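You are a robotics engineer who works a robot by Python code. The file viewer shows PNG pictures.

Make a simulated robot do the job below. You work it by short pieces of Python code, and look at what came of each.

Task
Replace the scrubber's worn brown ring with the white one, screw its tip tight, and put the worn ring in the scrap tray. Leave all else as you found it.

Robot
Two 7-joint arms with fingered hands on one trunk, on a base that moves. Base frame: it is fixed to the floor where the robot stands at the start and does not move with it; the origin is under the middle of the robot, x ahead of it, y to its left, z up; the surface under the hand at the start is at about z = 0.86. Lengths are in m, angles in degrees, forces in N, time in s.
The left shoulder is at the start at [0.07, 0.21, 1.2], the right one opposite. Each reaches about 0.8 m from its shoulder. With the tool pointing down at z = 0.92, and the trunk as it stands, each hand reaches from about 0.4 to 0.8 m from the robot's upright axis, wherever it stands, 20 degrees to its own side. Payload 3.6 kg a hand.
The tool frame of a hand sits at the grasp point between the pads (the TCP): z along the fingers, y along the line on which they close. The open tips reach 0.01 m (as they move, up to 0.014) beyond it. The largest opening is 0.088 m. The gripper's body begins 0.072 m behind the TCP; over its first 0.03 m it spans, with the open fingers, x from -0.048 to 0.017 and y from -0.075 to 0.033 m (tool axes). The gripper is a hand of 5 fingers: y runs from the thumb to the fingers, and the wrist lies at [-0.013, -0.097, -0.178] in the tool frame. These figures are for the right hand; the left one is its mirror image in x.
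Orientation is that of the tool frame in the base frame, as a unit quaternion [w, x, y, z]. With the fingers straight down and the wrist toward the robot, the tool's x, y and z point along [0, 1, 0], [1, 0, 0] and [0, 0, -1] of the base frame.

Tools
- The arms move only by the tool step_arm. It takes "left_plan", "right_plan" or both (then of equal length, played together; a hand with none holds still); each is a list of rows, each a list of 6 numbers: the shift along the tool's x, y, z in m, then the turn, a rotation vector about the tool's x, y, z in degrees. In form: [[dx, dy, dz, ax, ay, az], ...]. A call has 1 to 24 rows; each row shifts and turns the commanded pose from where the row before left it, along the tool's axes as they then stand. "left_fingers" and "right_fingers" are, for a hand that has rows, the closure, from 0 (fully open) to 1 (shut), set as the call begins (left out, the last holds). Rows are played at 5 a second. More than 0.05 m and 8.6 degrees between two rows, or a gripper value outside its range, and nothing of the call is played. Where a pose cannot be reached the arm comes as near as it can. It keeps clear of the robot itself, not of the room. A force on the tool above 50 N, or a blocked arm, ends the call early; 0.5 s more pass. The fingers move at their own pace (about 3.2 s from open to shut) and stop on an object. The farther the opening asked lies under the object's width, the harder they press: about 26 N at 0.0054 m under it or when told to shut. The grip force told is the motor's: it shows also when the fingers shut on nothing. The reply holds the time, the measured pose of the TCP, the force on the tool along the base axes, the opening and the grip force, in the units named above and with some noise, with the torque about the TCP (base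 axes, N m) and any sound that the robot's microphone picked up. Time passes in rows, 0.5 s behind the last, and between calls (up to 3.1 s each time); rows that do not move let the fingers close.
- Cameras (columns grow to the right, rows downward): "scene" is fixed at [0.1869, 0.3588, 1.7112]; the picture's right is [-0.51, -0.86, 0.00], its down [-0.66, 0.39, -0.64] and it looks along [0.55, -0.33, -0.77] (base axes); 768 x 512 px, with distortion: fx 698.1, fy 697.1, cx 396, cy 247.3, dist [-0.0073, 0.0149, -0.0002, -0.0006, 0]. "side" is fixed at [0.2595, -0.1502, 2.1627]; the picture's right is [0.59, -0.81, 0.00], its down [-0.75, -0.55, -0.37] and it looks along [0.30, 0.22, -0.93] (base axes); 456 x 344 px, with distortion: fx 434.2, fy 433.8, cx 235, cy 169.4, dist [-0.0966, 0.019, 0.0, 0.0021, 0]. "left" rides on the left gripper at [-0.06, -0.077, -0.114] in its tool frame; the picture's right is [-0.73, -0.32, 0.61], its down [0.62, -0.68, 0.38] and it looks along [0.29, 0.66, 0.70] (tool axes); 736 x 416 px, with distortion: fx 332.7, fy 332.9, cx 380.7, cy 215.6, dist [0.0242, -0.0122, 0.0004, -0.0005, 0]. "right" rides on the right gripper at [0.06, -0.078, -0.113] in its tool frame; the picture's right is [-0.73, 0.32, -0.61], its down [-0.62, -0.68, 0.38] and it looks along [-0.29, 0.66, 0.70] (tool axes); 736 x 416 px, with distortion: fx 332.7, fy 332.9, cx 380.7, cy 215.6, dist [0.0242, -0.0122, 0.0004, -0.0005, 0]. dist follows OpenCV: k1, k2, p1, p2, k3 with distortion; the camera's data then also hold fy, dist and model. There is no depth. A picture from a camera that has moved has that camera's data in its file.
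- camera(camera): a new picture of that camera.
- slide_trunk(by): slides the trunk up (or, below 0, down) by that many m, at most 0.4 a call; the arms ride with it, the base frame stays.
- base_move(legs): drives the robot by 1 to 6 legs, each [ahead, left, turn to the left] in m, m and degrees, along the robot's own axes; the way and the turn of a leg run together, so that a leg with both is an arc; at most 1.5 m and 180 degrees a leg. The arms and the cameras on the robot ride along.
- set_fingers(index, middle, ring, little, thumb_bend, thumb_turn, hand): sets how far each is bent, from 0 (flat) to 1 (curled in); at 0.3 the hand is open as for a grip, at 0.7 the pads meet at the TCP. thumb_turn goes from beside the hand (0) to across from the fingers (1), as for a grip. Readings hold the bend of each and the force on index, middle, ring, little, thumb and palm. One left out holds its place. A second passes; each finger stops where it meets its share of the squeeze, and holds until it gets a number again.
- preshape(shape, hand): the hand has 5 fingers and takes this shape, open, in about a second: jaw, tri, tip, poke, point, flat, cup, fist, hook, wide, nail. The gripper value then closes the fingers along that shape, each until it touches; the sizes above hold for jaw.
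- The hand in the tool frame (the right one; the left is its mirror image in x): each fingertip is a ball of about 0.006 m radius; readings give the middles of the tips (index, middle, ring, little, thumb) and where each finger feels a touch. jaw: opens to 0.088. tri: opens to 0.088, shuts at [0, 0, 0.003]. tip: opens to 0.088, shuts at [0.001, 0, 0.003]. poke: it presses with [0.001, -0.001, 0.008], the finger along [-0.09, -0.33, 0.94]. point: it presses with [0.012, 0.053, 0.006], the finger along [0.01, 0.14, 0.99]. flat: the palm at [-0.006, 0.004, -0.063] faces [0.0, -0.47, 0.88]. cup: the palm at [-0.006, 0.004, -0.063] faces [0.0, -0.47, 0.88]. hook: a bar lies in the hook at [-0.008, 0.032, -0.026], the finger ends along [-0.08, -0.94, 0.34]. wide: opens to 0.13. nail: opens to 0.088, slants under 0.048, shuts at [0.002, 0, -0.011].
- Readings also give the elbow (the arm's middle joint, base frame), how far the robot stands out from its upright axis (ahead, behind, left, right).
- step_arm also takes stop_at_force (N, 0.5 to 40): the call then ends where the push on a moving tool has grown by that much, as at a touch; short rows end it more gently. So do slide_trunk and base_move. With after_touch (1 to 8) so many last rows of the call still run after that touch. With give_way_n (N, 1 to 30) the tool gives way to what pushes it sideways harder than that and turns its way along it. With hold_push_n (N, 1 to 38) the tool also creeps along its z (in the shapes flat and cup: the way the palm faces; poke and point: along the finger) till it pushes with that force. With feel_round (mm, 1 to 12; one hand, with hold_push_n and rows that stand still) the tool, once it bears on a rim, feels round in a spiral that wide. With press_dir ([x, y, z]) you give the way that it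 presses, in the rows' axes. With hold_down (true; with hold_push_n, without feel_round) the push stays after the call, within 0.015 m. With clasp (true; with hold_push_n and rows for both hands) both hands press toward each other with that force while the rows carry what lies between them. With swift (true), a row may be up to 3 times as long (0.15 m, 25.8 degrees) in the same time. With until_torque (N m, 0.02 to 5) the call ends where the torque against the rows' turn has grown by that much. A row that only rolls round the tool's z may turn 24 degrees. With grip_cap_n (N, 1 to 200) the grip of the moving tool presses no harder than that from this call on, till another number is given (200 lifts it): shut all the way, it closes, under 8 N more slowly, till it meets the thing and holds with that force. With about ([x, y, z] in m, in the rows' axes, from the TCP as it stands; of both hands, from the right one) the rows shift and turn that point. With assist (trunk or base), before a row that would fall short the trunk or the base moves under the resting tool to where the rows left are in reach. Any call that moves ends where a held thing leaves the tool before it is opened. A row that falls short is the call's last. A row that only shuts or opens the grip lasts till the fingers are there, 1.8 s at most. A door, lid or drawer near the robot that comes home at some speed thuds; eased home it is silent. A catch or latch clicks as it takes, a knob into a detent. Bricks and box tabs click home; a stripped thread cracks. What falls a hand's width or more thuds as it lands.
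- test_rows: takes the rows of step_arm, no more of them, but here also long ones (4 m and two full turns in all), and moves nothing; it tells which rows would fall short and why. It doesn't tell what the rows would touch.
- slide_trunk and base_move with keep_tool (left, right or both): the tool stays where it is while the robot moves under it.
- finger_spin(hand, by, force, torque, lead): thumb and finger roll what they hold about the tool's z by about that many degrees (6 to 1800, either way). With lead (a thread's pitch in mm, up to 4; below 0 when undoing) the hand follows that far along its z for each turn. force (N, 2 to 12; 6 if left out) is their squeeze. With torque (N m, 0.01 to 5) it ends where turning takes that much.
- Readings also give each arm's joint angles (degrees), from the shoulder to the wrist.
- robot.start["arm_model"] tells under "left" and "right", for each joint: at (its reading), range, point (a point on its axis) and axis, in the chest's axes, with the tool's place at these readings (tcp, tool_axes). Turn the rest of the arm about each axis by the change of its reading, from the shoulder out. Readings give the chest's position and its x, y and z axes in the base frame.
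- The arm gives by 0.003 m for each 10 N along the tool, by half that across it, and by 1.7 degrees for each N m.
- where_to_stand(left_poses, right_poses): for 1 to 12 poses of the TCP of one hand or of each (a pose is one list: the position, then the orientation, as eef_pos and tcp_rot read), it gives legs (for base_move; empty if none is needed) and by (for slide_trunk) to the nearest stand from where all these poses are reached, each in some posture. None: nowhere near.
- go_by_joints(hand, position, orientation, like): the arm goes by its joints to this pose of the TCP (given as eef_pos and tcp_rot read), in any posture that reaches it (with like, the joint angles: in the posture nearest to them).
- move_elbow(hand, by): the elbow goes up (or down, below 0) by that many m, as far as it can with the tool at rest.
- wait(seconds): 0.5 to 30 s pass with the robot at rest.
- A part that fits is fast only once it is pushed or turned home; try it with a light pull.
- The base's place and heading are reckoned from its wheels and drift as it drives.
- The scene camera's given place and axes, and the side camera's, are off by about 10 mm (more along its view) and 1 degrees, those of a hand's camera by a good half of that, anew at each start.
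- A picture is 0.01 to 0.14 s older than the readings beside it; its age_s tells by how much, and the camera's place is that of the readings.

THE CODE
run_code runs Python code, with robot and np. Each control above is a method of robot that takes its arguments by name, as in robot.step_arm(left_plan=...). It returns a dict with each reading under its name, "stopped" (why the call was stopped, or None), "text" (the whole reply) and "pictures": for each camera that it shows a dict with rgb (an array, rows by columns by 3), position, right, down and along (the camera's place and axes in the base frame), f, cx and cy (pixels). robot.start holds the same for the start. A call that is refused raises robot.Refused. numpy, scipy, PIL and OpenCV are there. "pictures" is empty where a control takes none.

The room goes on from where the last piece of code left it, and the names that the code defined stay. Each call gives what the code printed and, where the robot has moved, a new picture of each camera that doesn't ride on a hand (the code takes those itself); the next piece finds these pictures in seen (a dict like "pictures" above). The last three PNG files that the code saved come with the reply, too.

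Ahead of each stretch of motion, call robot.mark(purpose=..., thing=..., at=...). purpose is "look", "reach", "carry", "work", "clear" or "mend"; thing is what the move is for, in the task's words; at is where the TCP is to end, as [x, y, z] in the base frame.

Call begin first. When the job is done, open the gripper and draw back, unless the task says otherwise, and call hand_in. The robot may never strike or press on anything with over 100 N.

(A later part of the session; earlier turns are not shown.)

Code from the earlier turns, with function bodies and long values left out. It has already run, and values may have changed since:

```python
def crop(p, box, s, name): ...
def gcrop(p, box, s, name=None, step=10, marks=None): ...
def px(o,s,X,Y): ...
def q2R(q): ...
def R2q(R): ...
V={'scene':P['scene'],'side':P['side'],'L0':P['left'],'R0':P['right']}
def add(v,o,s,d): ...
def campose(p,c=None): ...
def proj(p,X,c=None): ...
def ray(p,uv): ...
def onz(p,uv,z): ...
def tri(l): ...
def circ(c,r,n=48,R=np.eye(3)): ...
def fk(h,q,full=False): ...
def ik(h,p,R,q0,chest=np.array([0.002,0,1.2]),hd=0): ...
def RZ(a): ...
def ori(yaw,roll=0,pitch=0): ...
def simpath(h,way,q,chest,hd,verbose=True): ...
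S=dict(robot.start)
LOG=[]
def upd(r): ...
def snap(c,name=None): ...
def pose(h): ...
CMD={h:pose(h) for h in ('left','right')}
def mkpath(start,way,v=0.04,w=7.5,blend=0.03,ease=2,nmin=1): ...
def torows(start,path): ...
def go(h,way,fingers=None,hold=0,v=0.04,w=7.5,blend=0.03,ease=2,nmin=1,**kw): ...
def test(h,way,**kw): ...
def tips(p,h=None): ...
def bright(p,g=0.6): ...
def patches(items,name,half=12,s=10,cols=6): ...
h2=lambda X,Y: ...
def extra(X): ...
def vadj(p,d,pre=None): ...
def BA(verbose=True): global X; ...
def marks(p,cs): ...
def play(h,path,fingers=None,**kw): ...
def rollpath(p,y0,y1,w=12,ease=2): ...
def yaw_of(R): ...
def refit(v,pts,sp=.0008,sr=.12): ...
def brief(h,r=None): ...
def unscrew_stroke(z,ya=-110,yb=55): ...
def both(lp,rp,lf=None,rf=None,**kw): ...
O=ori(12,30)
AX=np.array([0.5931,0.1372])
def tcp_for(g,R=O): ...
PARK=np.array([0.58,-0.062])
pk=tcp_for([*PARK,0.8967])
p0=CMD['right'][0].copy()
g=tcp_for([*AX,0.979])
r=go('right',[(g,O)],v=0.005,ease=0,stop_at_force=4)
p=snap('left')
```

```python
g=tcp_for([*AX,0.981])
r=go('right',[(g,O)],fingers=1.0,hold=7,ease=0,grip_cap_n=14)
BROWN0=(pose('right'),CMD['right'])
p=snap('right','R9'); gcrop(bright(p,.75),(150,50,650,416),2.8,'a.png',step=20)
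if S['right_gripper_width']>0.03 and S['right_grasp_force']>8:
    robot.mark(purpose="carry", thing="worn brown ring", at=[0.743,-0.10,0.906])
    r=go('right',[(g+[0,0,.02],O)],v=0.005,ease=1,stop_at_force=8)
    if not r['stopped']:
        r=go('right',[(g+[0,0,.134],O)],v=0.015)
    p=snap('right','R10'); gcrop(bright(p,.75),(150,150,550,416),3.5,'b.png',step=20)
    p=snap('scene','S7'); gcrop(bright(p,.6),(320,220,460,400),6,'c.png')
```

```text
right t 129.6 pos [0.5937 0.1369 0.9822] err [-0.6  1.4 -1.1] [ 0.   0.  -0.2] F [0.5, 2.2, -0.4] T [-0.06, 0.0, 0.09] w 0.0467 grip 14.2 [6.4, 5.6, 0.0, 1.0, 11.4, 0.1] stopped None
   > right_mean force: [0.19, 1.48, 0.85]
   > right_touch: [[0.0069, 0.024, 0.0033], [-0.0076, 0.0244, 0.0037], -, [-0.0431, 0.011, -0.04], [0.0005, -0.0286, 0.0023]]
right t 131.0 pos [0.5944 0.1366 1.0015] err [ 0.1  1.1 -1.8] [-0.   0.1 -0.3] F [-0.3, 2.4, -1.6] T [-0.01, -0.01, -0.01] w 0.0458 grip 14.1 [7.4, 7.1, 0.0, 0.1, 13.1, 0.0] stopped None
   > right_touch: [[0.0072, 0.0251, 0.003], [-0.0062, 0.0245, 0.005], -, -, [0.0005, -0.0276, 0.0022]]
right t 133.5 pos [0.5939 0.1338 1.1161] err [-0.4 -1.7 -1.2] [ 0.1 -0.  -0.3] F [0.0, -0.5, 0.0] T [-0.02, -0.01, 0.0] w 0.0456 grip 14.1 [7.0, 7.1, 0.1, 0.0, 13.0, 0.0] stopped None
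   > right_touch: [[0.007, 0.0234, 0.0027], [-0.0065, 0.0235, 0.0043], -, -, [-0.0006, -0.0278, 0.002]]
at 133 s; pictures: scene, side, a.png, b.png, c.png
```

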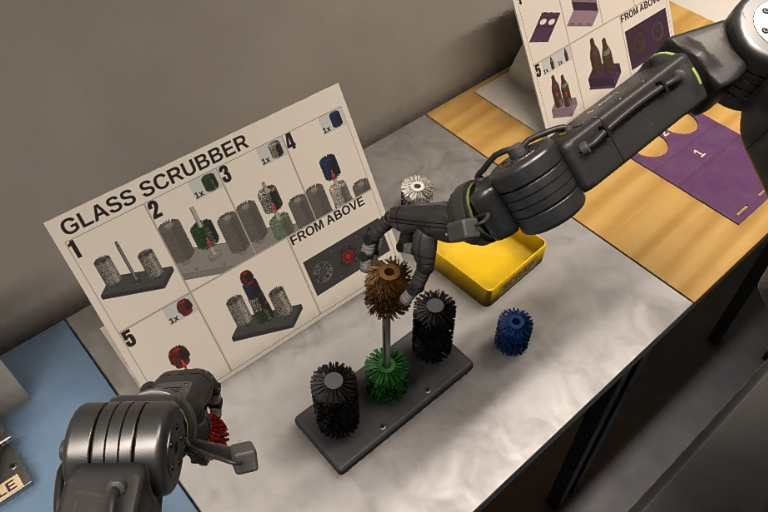

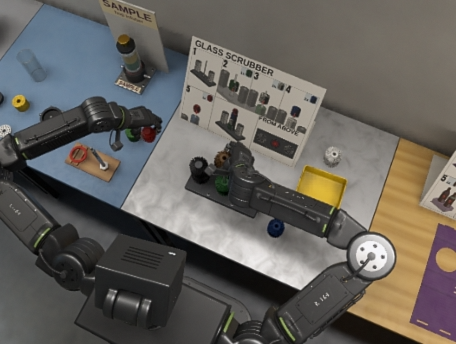

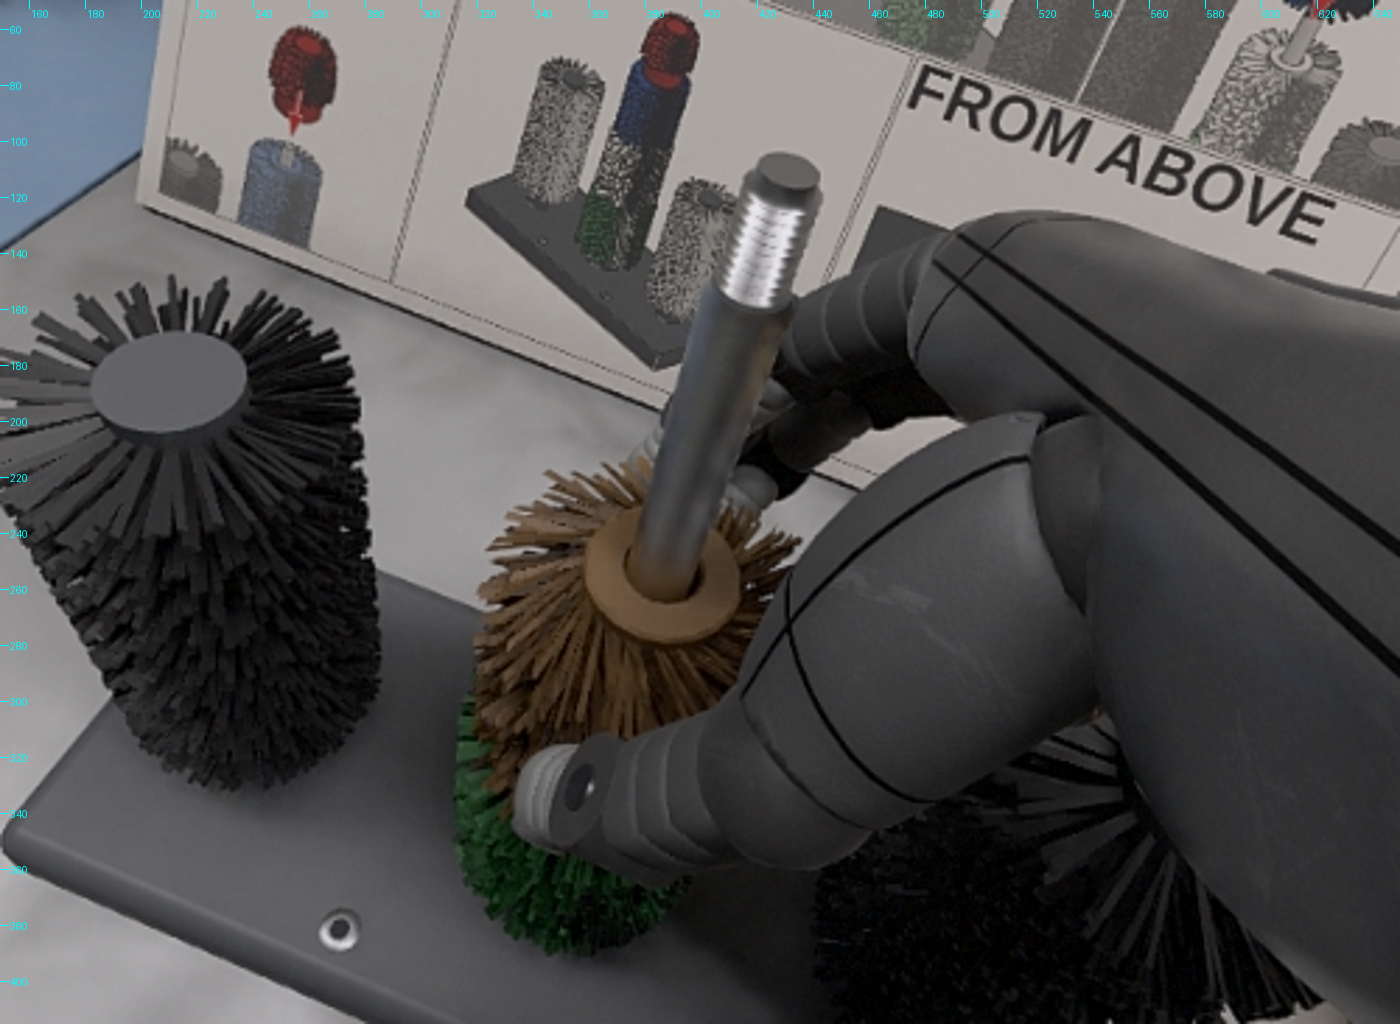

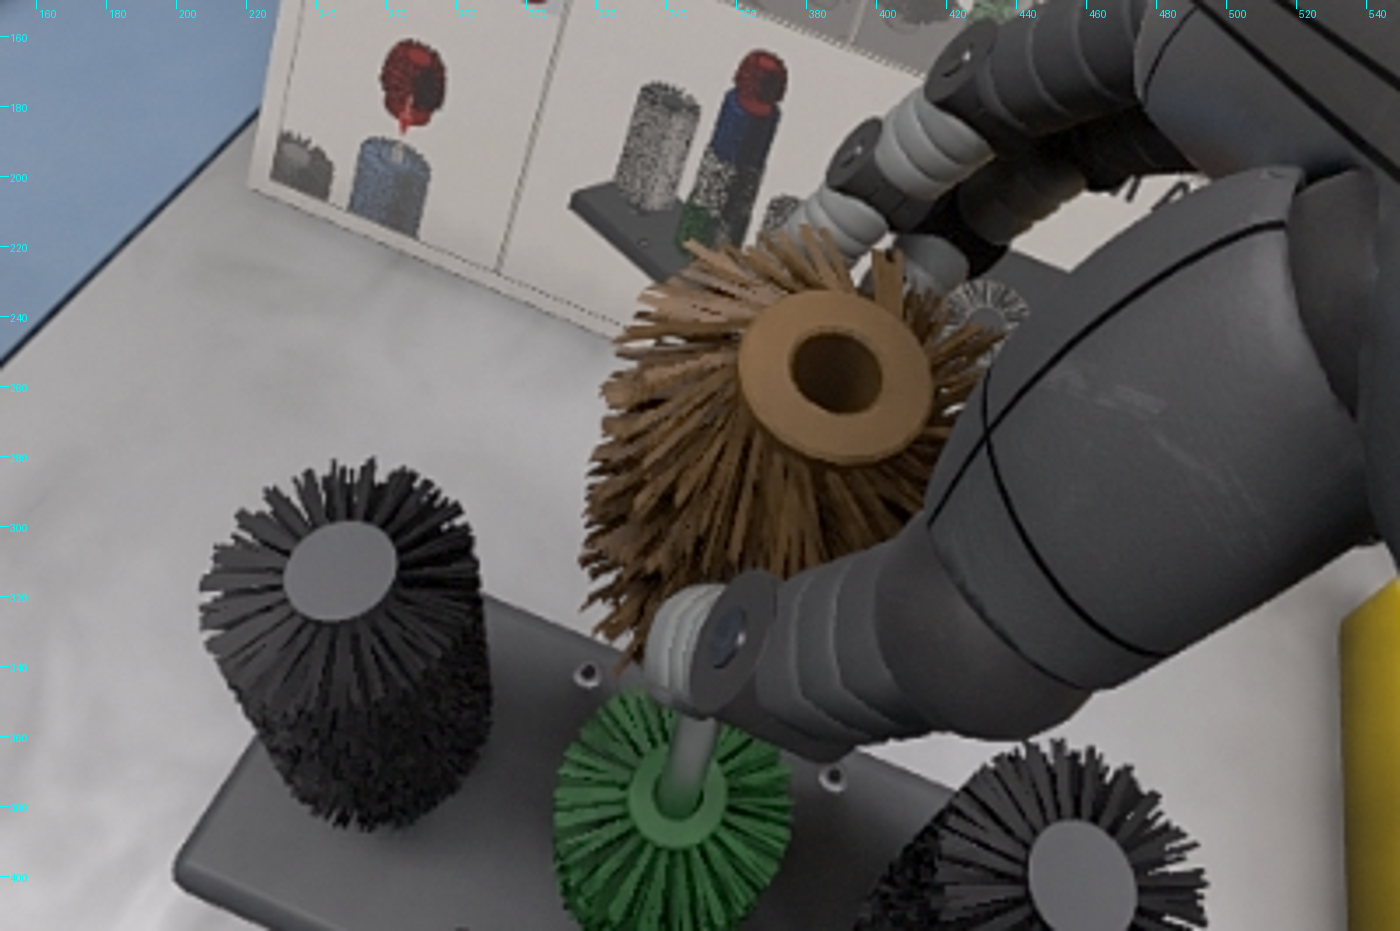

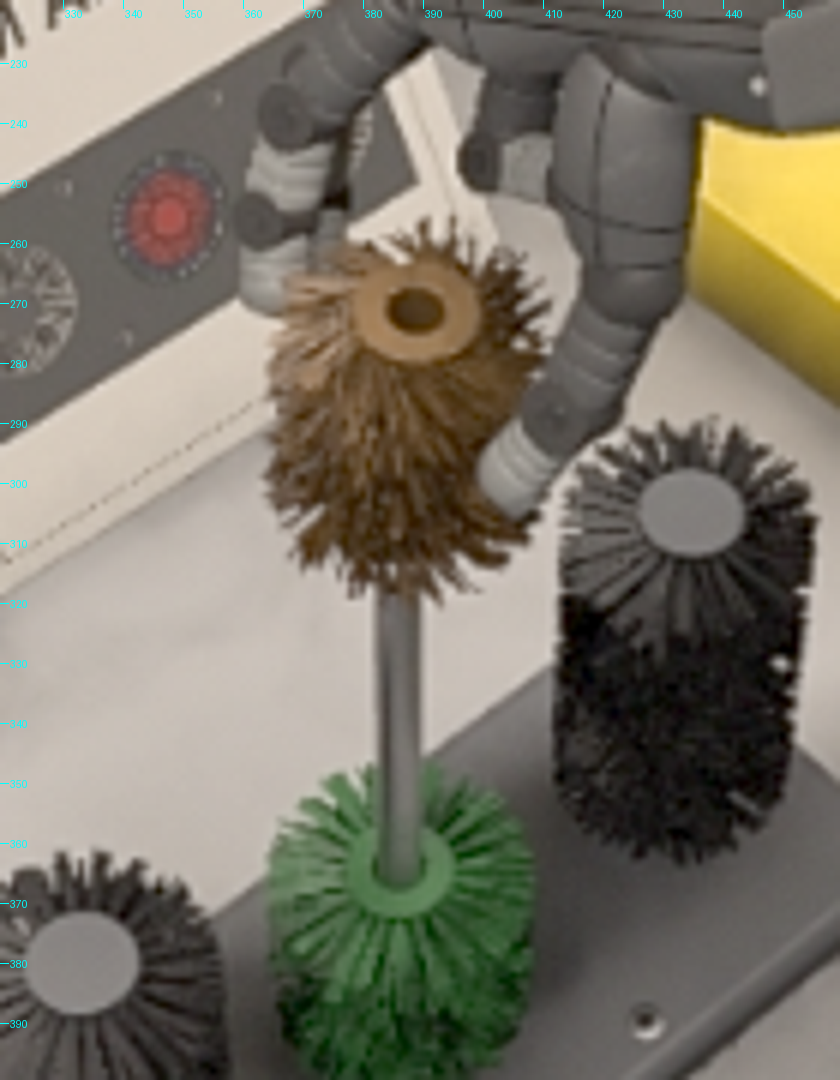

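```python
tr=np.array([0.741,-0.104,0.904])
robot.mark(purpose="carry", thing="worn brown ring", at=[float(x) for x in tr])
way=[([0.63,0.06,1.117],O),(tr+[0,0,.10],O),(tr+[0,0,.009],O)]
path=mkpath(CMD['right'],way,blend=0.05)
t=robot.test_rows(right_plan=torows(CMD['right'],path))['text']; print(t)
if t.startswith('every row'):
    r=go('right',way,blend=0.05)
    r=go('right',[(tr+[0,0,-.007],O)],v=0.002,ease=0,stop_at_force=2.5)
p=snap('right','R11'); gcrop(bright(p,.75),(0,0,736,416),2,'b.png',step=20,marks=marks(p,[np.array(list(X.values()))]))
```

```text
every row is in reach
right fingertips at the last pose, as now bent (base frame): [[0.766, -0.09, 0.912], [0.769, -0.102, 0.905], [0.745, -0.149, 0.948], [0.746, -0.16, 0.947], [0.709, -0.108, 0.908]]
right t 137.4 pos [ 0.74   -0.1019  0.9108] err [-1.   2.1 -2.2] [ 0.1 -0.1 -0.1] F [0.5, -0.7, -0.3] T [-0.02, 0.01, -0.01] w 0.0453 grip 14.1 [6.2, 6.9, 0.0, 0.0, 13.0, 0.0] stopped None
   > right_touch: [[0.0068, 0.0227, 0.0029], [-0.0072, 0.0245, 0.0042], -, -, [-0.0007, -0.0283, 0.0019]]
right t 139.1 pos [ 0.7418 -0.1044  0.9055] err [ 0.8 -0.4  8.5] [ 0.1 -0.3 -0.1] F [-0.8, 0.5, 0.2] T [-0.01, -0.04, 0.02] w 0.0454 grip 14.0 [6.4, 7.3, 0.0, 0.0, 13.2, 0.0] stopped stopped in row 6 (right hand): the force on the tool changed by as much as was asked; the commanded pose now lies on the row's line, as far along as the tool got
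   > right_touch: [[0.0065, 0.0226, 0.0027], [-0.0066, 0.0245, 0.0035], -, -, [-0.0021, -0.0286, 0.002]]
   > stopped in row 6 (right hand): the force on the tool changed by as much as was asked; the commanded pose now lies on the row's line, as far along as the tool got
at 139 s; pictures: scene, side, b.png
```

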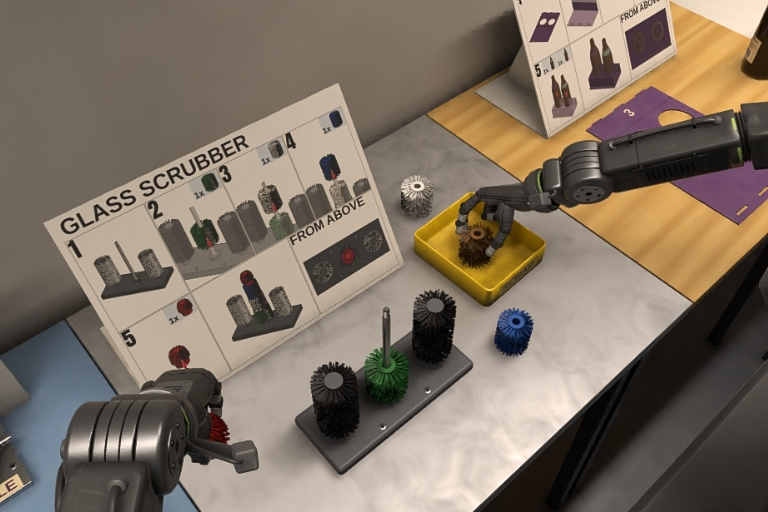

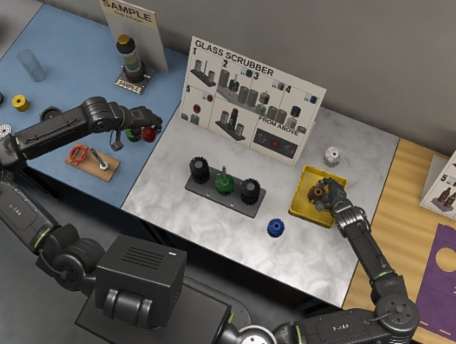

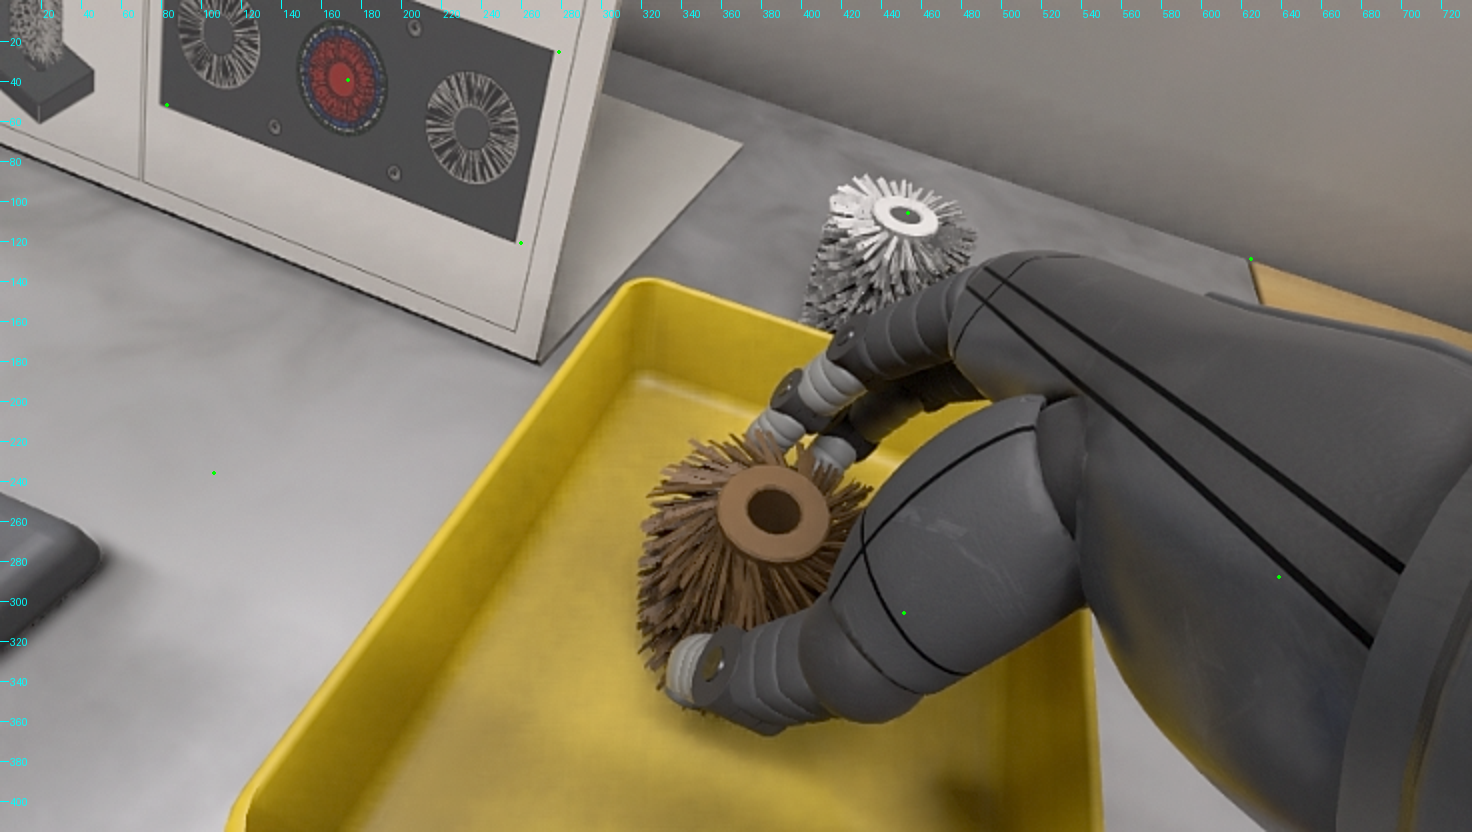

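```python
add('R11',(0,0),2,dict(f2=(555,50),f3=(516,243),f4=(159,104),fc=(342,78),white=(905,215),tc=(1250,260)))
add('R8',(150,50),2.8,dict(bL=(168,376),rod=(790,162),sL=(338,927),f1=(877,203)))
BA(False)
CMD['right']=(np.array([tr[0],tr[1],0.9055]),O)
robot.mark(purpose="clear", thing="worn brown ring", at=[float(x) for x in CMD['right'][0]])
r=go('right',[],fingers=0.17,hold=1)
gw=tcp_for([*X['white'][:2],0.900])
robot.mark(purpose="reach", thing="white ring", at=[float(x) for x in gw])
way=[([tr[0],tr[1],0.965],O),([gw[0],gw[1],0.965],O),([gw[0],gw[1],0.935],O)]
test('right',way+[(gw,O)])
r=go('right',way,blend=0.025,v=0.03)
p=snap('right','R12'); gcrop(bright(p,.75),(0,0,736,416),2,'b.png',step=20,marks=marks(p,[np.array(list(X.values()))]))
p=snap('scene','S8'); gcrop(bright(p,.7),(380,130,500,280),8,'c.png',marks=marks(p,[tips(p,'right')]))
```

```text
cost 51.577011660331806 pre [-0.0002 -0.0004 -0.0031]
scene [-1.54    0.958  -8.1561] [ 0.7536 -0.4082 -1.2909]
side [-3.3568  3.8257  8.4693] [-0.0542 -0.0773 -0.1805]
left [0.7767 0.7977 2.7117] [-0.1608  0.0056  0.2112]
right [-0.9141  4.3998 -0.5371] [-0.4349  0.1037 -0.1978]
L0 [ 0.1 -0.2  0.3] [ 0.03 -0.06 -0.08]
L1 [ 0.1 -0.7  0. ] [-0.11 -0.01 -0.07]
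L2 [-0.   0.1 -0.5] [ 0.08 -0.06  0.04]
L3 [-0.6 -0.4  0.1] [-0.1   0.13 -0.03]
L4 [-0.1 -0.   0.1] [-0.02  0.03 -0.03]
L5 [ 0.9 -0.2 -0.5] [-0.08  0.03 -0.06]
R0 [-0.1  0.2  0.1] [0.04 0.01 0.08]
R1 [-0.1 -0.4  0.3] [-0.01  0.04  0.  ]
R11 [ 0.5  0.  -0.1] [-0.03 -0.06 -0.03]
R2 [-0.5  0.9  0.2] [ 0.04 -0.04  0.03]
R3 [0.6 0.3 0.8] [0.05 0.03 0.13]
R8 [ 0.1  0.4 -0.3] [-0.04 -0.04 -0.15]
[('L2', [-2.0, 2.9]), ('L2', [-1.5, 2.4]), ('L2', [-3.5, 1.2]), ('scene', [-1.2, -1.2]), ('scene', [-0.8, -1.1]), ('R1', [2.2, 1.7]), ('R1', [-0.6, 1.2]), ('R1', [0.3, 2.4]), ('scene', [0.9, -0.2]), ('scene', [-0.2, -1.6])]
bL [0.5754 0.2176 0.9935] [0.4 0.4 0.8] 
bR [0.6093 0.0567 0.9936] [0.5 0.4 0.8] 
blueT [0.593  0.1372 1.0481] [0.6 0.4 1.1] 
cTL [0.8512 0.4438 1.1238] [1.4 0.8 1. ] 
cTR [0.926  0.0287 1.1237] [1.1 0.7 0.9] 
f1 [0.7952 0.1612 0.9441] [0.7 0.5 0.9] 
f2 [0.8195 0.0259 0.9446] [0.7 0.6 0.9] 
f3 [0.7914 0.0208 0.8947] [0.7 0.6 0.9] 
f4 [0.7667 0.156  0.8951] [0.6 0.5 1. ] 
fc [0.7931 0.0908 0.92  ] [0.7 0.6 0.9] 
green [0.5678 0.4955 0.8965] [0.8 1.  1.7] 
red [0.5927 0.1372 1.0913] [0.5 0.4 0.9] 
rod [0.5921 0.1371 1.062 ] [0.5 0.4 0.8] 
sBR [0.638  0.1072 0.872 ] [0.6 0.9 3.9] 
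sL [0.5469 0.1688 0.8767] [0.5 0.4 1. ] 
sR [0.5635 0.0903 0.8766] [0.5 0.4 1. ] 
tc [ 1.0848 -0.2219  0.8598] [2.  1.3 1.6] 
tf [ 0.5003 -0.346   0.8599] [1.2 1.7 1.6] 
white [ 0.8754 -0.0777  0.914 ] [1.  0.7 1. ] 
right t 140.8 pos [ 0.7415 -0.1044  0.9054] err [ 0.5 -0.4 -0.1] [ 0.1 -0.1 -0.1] F [0.9, 0.3, -0.5] T [0.01, 0.04, 0.02] w 0.0731 grip 0.0 [0.0, 0.0, 0.0, 0.1, 0.0, 0.0] stopped None
   > right_mean force: [0.23, 0.14, 0.03]
9 every row is in reach
right fingertips at the last pose, as now bent (base frame): [[0.917, -0.062, 0.904], [0.918, -0.075, 0.896], [0.879, -0.122, 0.933], [0.881, -0.134, 0.934], [0.834, -0.086, 0.9]]
right t 143.4 pos [ 0.8765 -0.0784  0.9362] err [-0.1  1.   1.2] [ 0.1 -0.1 -0.1] F [-0.6, 0.7, -0.4] T [-0.01, 0.01, 0.0] w 0.0731 grip 0.1 [0.0, 0.0, 0.0, 0.0, 0.1, 0.0] stopped None
at 144 s; pictures: scene, side, b.png, c.png
```

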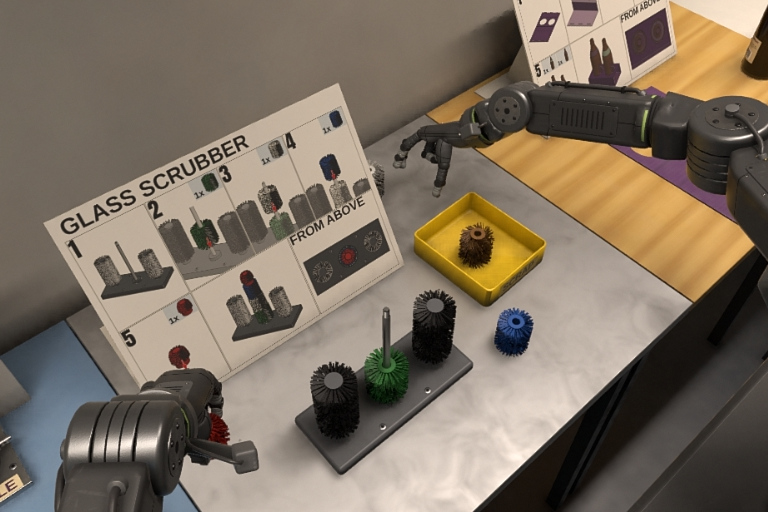

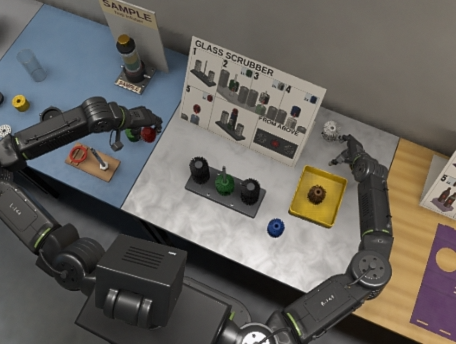

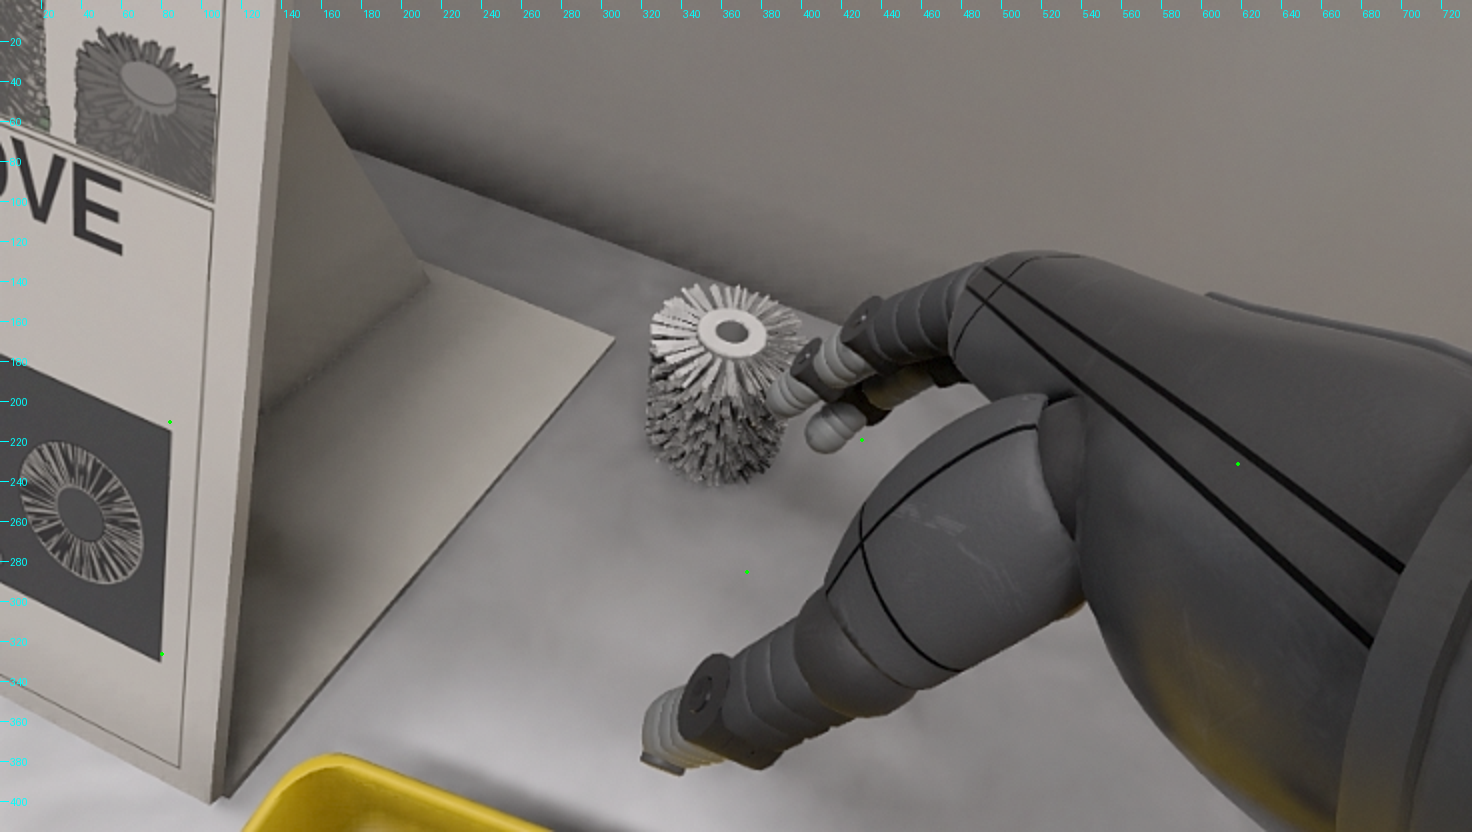

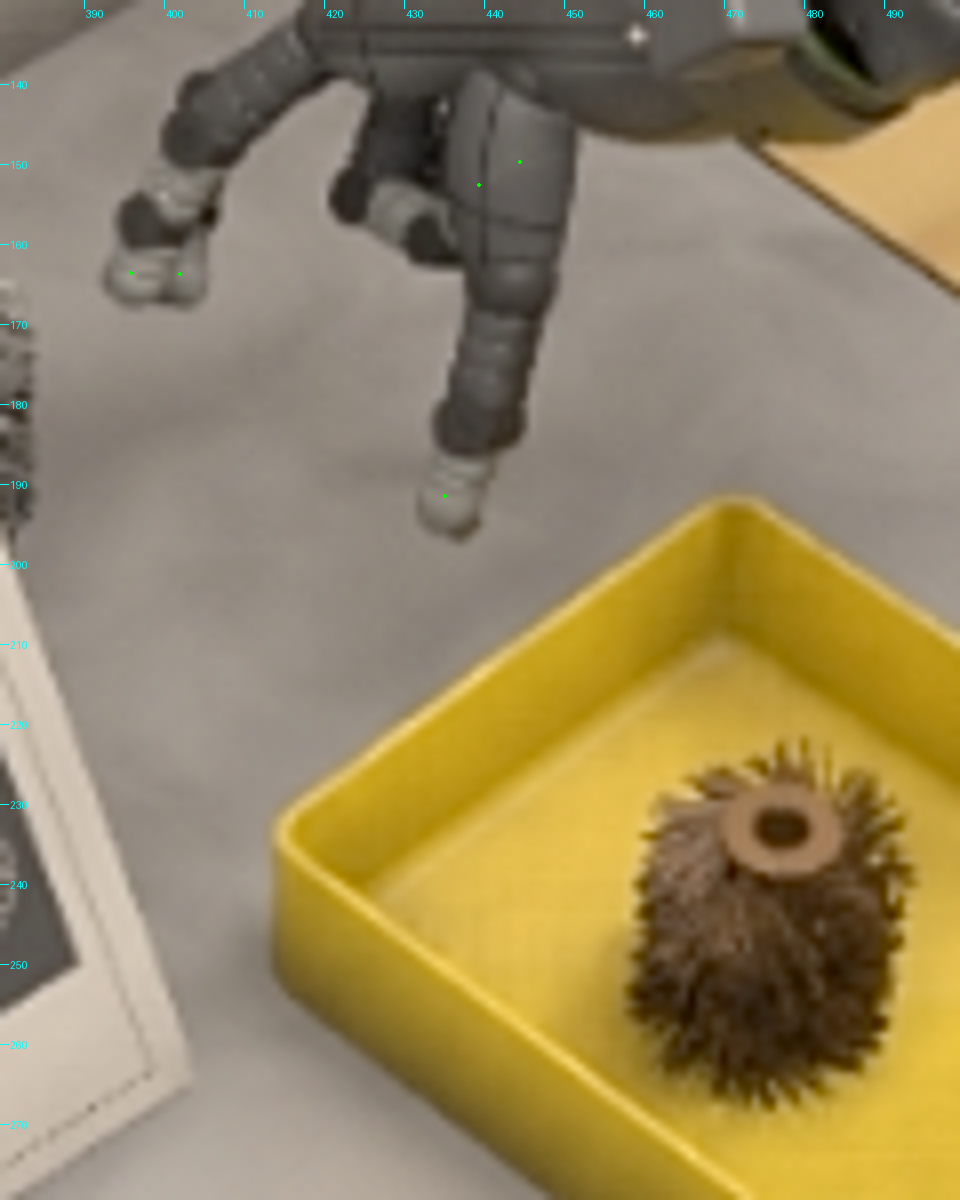

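```python
print(LOG[-1]['text'])
refit('R12',dict(f2=h2(172,431),f3=h2(161,663)))
w=onz(V['R12'],h2(732,332),0.914); print('hand cam',w)
ps=snap('side','D1'); gcrop(ps,(290,100,400,200),10,'a.png',marks=proj(ps,np.array([w,X['white']])))
p=snap('right'); gcrop(p,(300,130,440,260),8,'b.png',marks=marks(V['R12'],[circ(w,.0055),circ(w,.0115),circ(w-[0,0,.054],.026)]))
gw=tcp_for([*w[:2],0.900])
test('right',[([gw[0],gw[1],0.95],O),(gw,O)])
ch=np.array(S['chest position']); print(ch, S['right_joint angles'])
for dz in (0,-0.05,-0.1,-0.15):
    for Rr,nm in [(O,'12'),(ori(0,30),'0'),(ori(-15,30),'-15'),(ori(-30,30),'-30')]:
        q,e=ik('right',gw,Rr,S['right_joint angles'],ch+[0,0,dz],11.7); print(dz,nm,np.round(q),round(e,1))
```

```text
clock: 143.4
left_eef_pos: [0.5502, 0.3681, 1.0598]
left_tcp_rot: [0.0, 0.843, 0.538, 0.001]
left_wrist_force: [-0.2, -0.6, -0.2]
left_ft_torque: [0.0, -0.02, -0.01]
left_gripper_width: 0.0307
left_grasp_force: 18.3
left_shape: tri
left_bend: [0.56, 0.56, 1.0, 1.0, 0.55, 1.0]
left_finger forces: [7.5, 9.4, 0.1, 0.0, 16.8, 0.0]
left_fingertips: [[-0.007, 0.0213, 0.0025], [0.0071, 0.0208, 0.0032], [0.0207, -0.0028, -0.0552], [0.0311, -0.0055, -0.0604], [0.0005, -0.0255, 0.002]]
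left_touch: [[-0.0063, 0.0184, 0.0031], [0.0049, 0.0181, 0.0039], -, -, [0.0, -0.0225, 0.0024]]
left_joint angles: [126.5, 78.0, -122.6, 119.1, 95.9, -52.3, 3.0]
left_elbow: [0.1931, 0.5295, 1.2404]
right_eef_pos: [0.8765, -0.0784, 0.9362]
right_tcp_rot: [-0.201, 0.608, 0.75, 0.164]
right_wrist_force: [-0.6, 0.7, -0.4]
right_ft_torque: [-0.01, 0.01, 0.0]
right_gripper_width: 0.0731
right_grasp_force: 0.1
right_shape: tri
right_bend: [0.37, 0.37, 0.95, 0.96, 0.36, 0.98]
right_finger forces: [0.0, 0.0, 0.0, 0.0, 0.1, 0.0]
right_fingertips: [[0.0082, 0.0429, 0.0034], [-0.0068, 0.0421, 0.0033], [-0.021, -0.0058, -0.0458], [-0.0296, -0.0069, -0.0517], [-0.0005, -0.0429, 0.0035]]
right_joint angles: [82.1, 40.0, -99.0, 57.7, 114.6, -31.5, 13.4]
right_elbow: [0.5409, -0.3111, 1.1582]
right joints allow a turn about the tool's z of: [80.0, -30.0]
trunk travel left (down, up): [-0.735, 0.205]
robot x, y, heading: [0.1471, 0.0072, 11.5]
stands out: [0.76, 0.267, 0.576, 0.45]
chest position: [0.151, 0.0028, 1.1984]
chest axes: [[0.9791, 0.2034, -0.0029], [-0.2034, 0.9791, -0.0004], [0.0028, 0.001, 1.0]]
R12 [0.6421 1.1509 0.7297] [ 0.0433 -0.1916  0.0195] 4.303316710282079
hand cam [ 0.9501 -0.0249  0.914 ]
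6 right hand would fall short: row 3, 4, 5, 6 (row 3: the arm is stretched; short by 0.009 m and 0.0 degrees; no clear posture reaches the last pose from here; it does with the base 0.1 m ahead and 0.0 to the left; with assist the robot looks for a place from which the rows are in reach)
right fingertips at the last pose, as now bent (base frame): [[0.992, -0.009, 0.904], [0.993, -0.022, 0.897], [0.954, -0.067, 0.932], [0.955, -0.078, 0.933], [0.909, -0.033, 0.9]]
[0.151  0.0028 1.1984] [82.1, 40.0, -99.0, 57.7, 114.6, -31.5, 13.4]
0 12 [ 74.  12. -77.  11. 113. -37. -10.] 26.6
0 0 [ 76.  10. -96.  11. 122. -31.   6.] 12.1
0 -15 [  79.   12. -110.   21.  105.  -26.   46.] 0.0
0 -30 [  82.   13. -117.   32.   74.  -31.   94.] 0.0
-0.05 12 [ 80.  12. -93.  11. 127. -41.  -8.] 18.9
-0.05 0 [ 81.  11. -97.  11. 122. -37.   8.] 4.2
-0.05 -15 [  86.   18. -112.   35.   96.  -29.   60.] 0.0
-0.05 -30 [  88.   18. -113.   41.   70.  -37.   96.] 0.0
-0.1 12 [ 85.  12. -91.  11. 123. -46.  -5.] 14.4
-0.1 0 [ 86.  13. -97.  16. 117. -42.  14.] 0.0
-0.1 -15 [  91.   21. -109.   40.   92.  -34.   62.] 0.0
-0.1 -30 [  93.   20. -112.   45.   72.  -41.   94.] 0.0
-0.15 12 [ 89.  13. -87.  11. 117. -51.  -1.] 12.8
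-0.15 0 [ 92.  16. -99.  21. 115. -45.  20.] 0.0
-0.15 -15 [  96.   22. -107.   41.   92.  -40.   61.] 0.0
-0.15 -30 [  99.   20. -113.   47.   77.  -45.   91.] 0.0
at 144 s; pictures: scene, side, a.png, b.png
```

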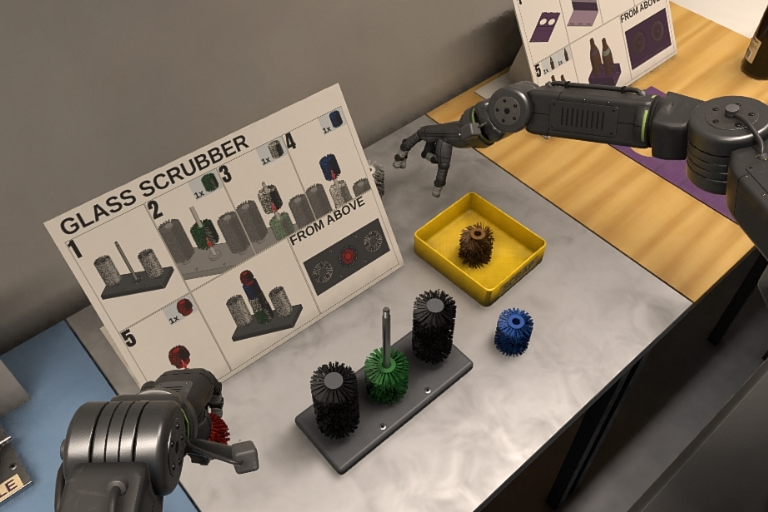

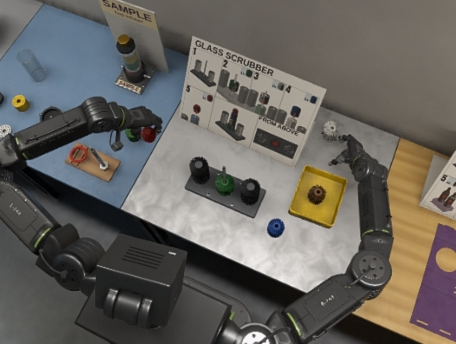

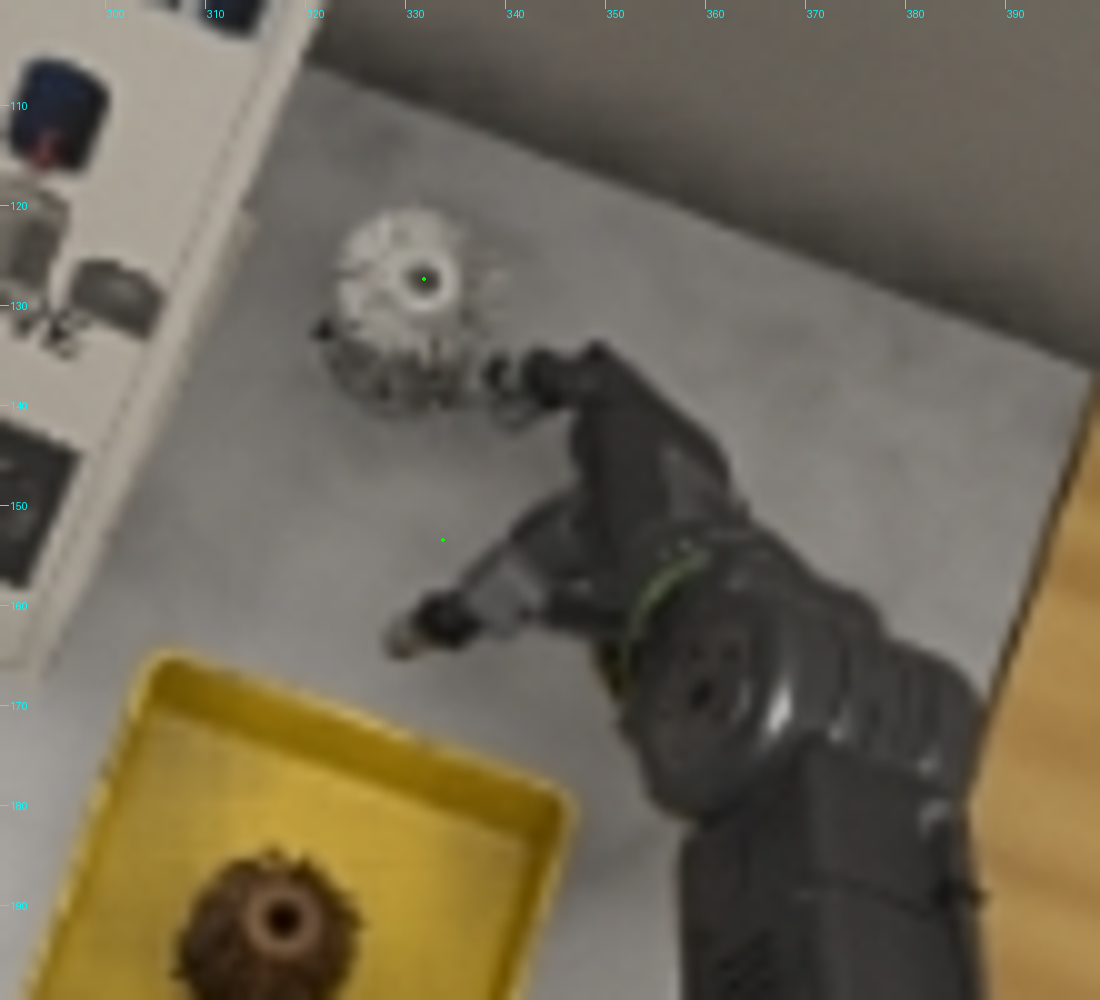

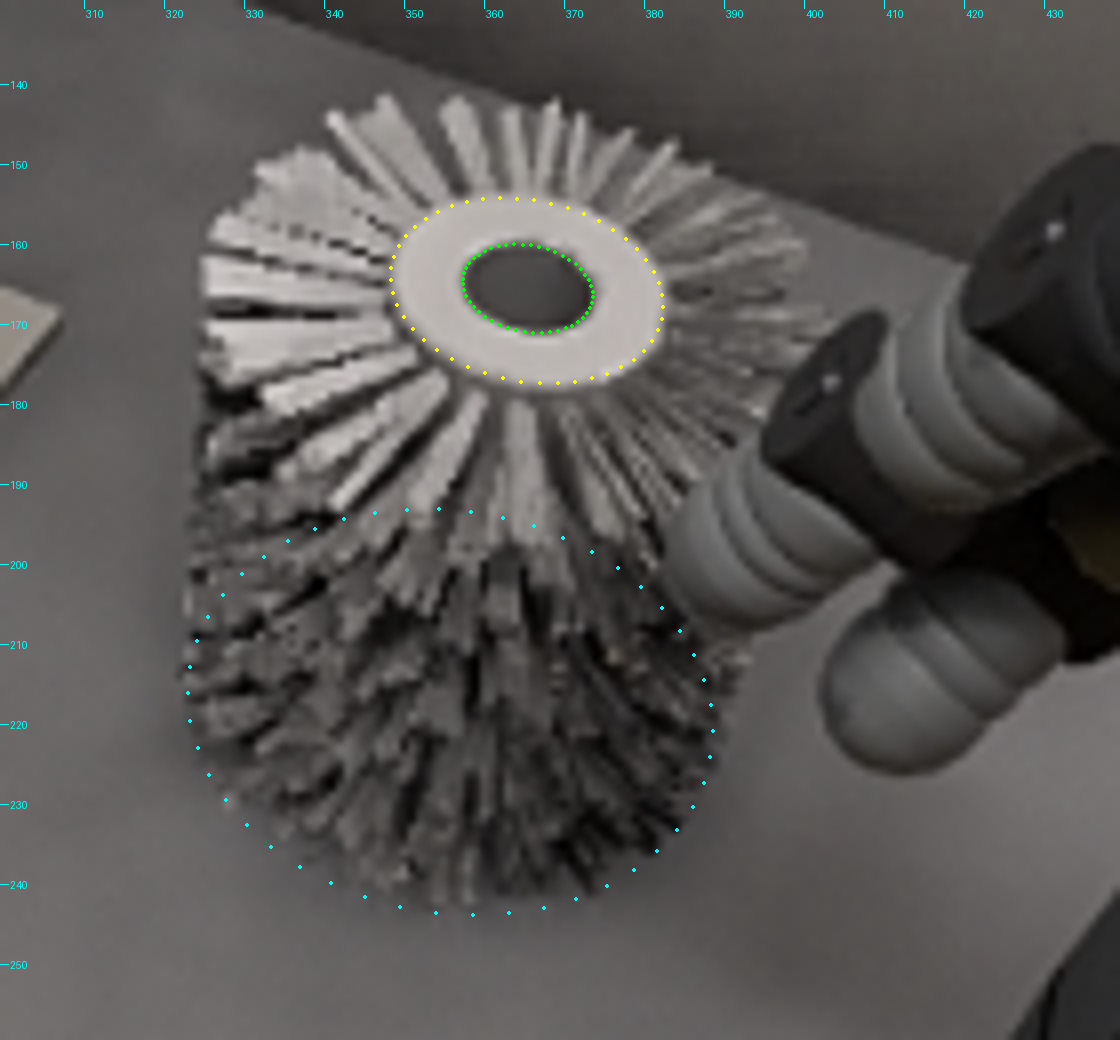

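```python
u=(X['cTL']-X['cTR']); u/=np.linalg.norm(u)
camc=np.array([0.06,-0.078,-0.113])-0.012*np.array([-0.29,0.66,0.70])
for yaw,roll in [(-12,30),(-15,30),(-18,30),(-15,33),(-18,33),(-15,35),(-18,35),(-21,35)]:
    Rr=ori(yaw,roll); g_=tcp_for([*w[:2],0.900],Rr)
    q,e=ik('right',g_,Rr,S['right_joint angles'],ch,11.7)
    path=mkpath(CMD['right'],[(g_+[0,0,.045],Rr),(g_,Rr)])
    print(yaw,roll,np.round(q),round(e,1),'cam clearance',round(-(g_+Rr@camc-X['cTR'])@u-0.016,4),robot.test_rows(right_plan=torows(CMD['right'],path))['text'].split('\n')[0][:110])
p=V['S8']; pr,Rr=pose('right')
gcrop(bright(p,.7),(400,70,560,200),7,'c.png',marks=marks(p,[circ(pr+Rr@camc,.016)]))
```

```text
-12 30 [  77.   10. -104.   14.  111.  -28.   32.] 0.0 cam clearance 0.016 every row is in reach
-15 30 [  79.   13. -111.   23.  104.  -25.   48.] 0.0 cam clearance 0.0118 every row is in reach
-18 30 [  81.   14. -114.   27.   96.  -25.   61.] 0.0 cam clearance 0.0076 every row is in reach
-15 33 [  79.   15. -110.   26.  105.  -23.   49.] 0.0 cam clearance 0.0184 every row is in reach
-18 33 [  80.   16. -113.   29.   96.  -22.   63.] 0.0 cam clearance 0.014 every row is in reach
-15 35 [  79.   16. -109.   27.  106.  -21.   48.] 0.0 cam clearance 0.0227 every row is in reach
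-18 35 [  80.   17. -111.   31.   94.  -21.   63.] 0.0 cam clearance 0.0183 every row is in reach
-21 35 [  80.   18. -111.   34.   84.  -22.   76.] 0.0 cam clearance 0.0139 every row is in reach
at 144 s; pictures: scene, side, c.png
```

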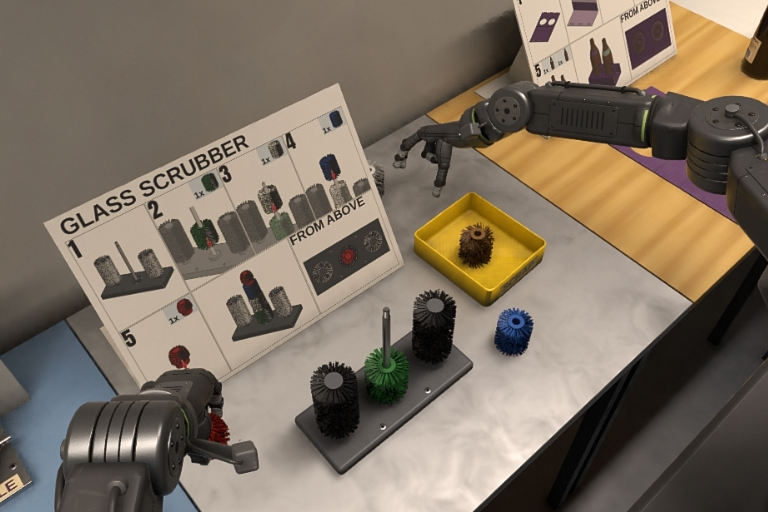

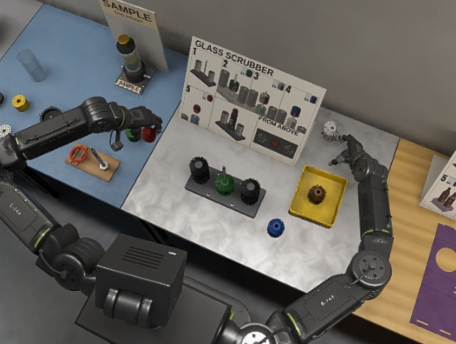

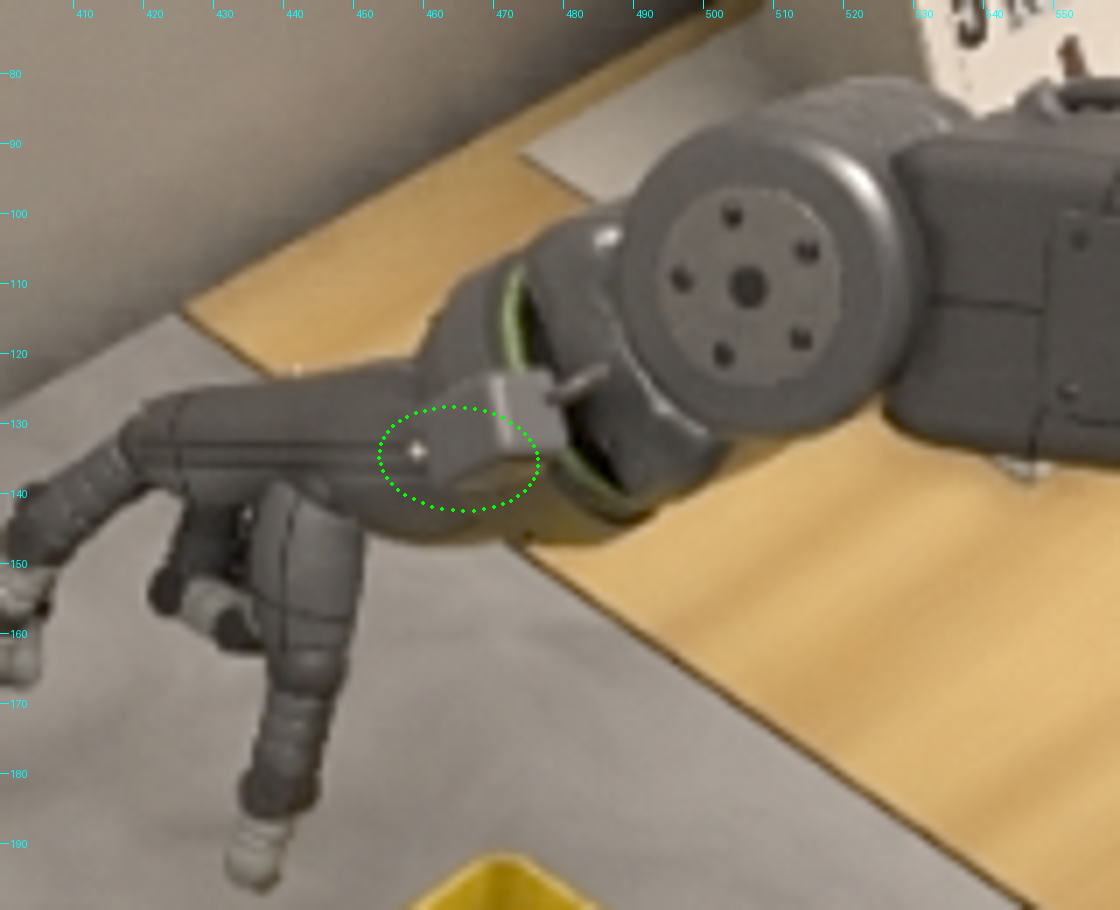

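```python
OW=ori(-15,33); gw=tcp_for([*w[:2],0.900],OW)
robot.mark(purpose="reach", thing="white ring", at=[float(x) for x in gw])
r=go('right',[(gw+[-.03,-.025,.04],ori(-8,33)),(gw+[0,0,.032],OW)],v=0.02,w=5)
print(S['right_joint angles'])
p=snap('right','R13'); gcrop(bright(p,.75),(0,0,736,416),2,'b.png',step=20,marks=marks(p,[np.array(list(X.values())),circ(w,.0055),circ(w,.0115)]))
ps=snap('side'); gcrop(ps,(290,100,400,200),10,'a.png',marks=proj(ps,np.array([w])))
```

```text
right t 146.7 pos [ 0.9503 -0.0258  0.9339] err [-0.1  1.3 -0.3] [-0.1 -0.  -0.1] F [0.6, -0.1, -0.7] T [0.01, 0.01, 0.0] w 0.0731 grip 0.2 [0.1, 0.1, 0.0, 0.1, 0.0, 0.1] stopped None
[86.6, 19.2, -118.5, 36.9, 101.7, -22.4, 60.8]
at 147 s; pictures: scene, side, b.png, a.png
```

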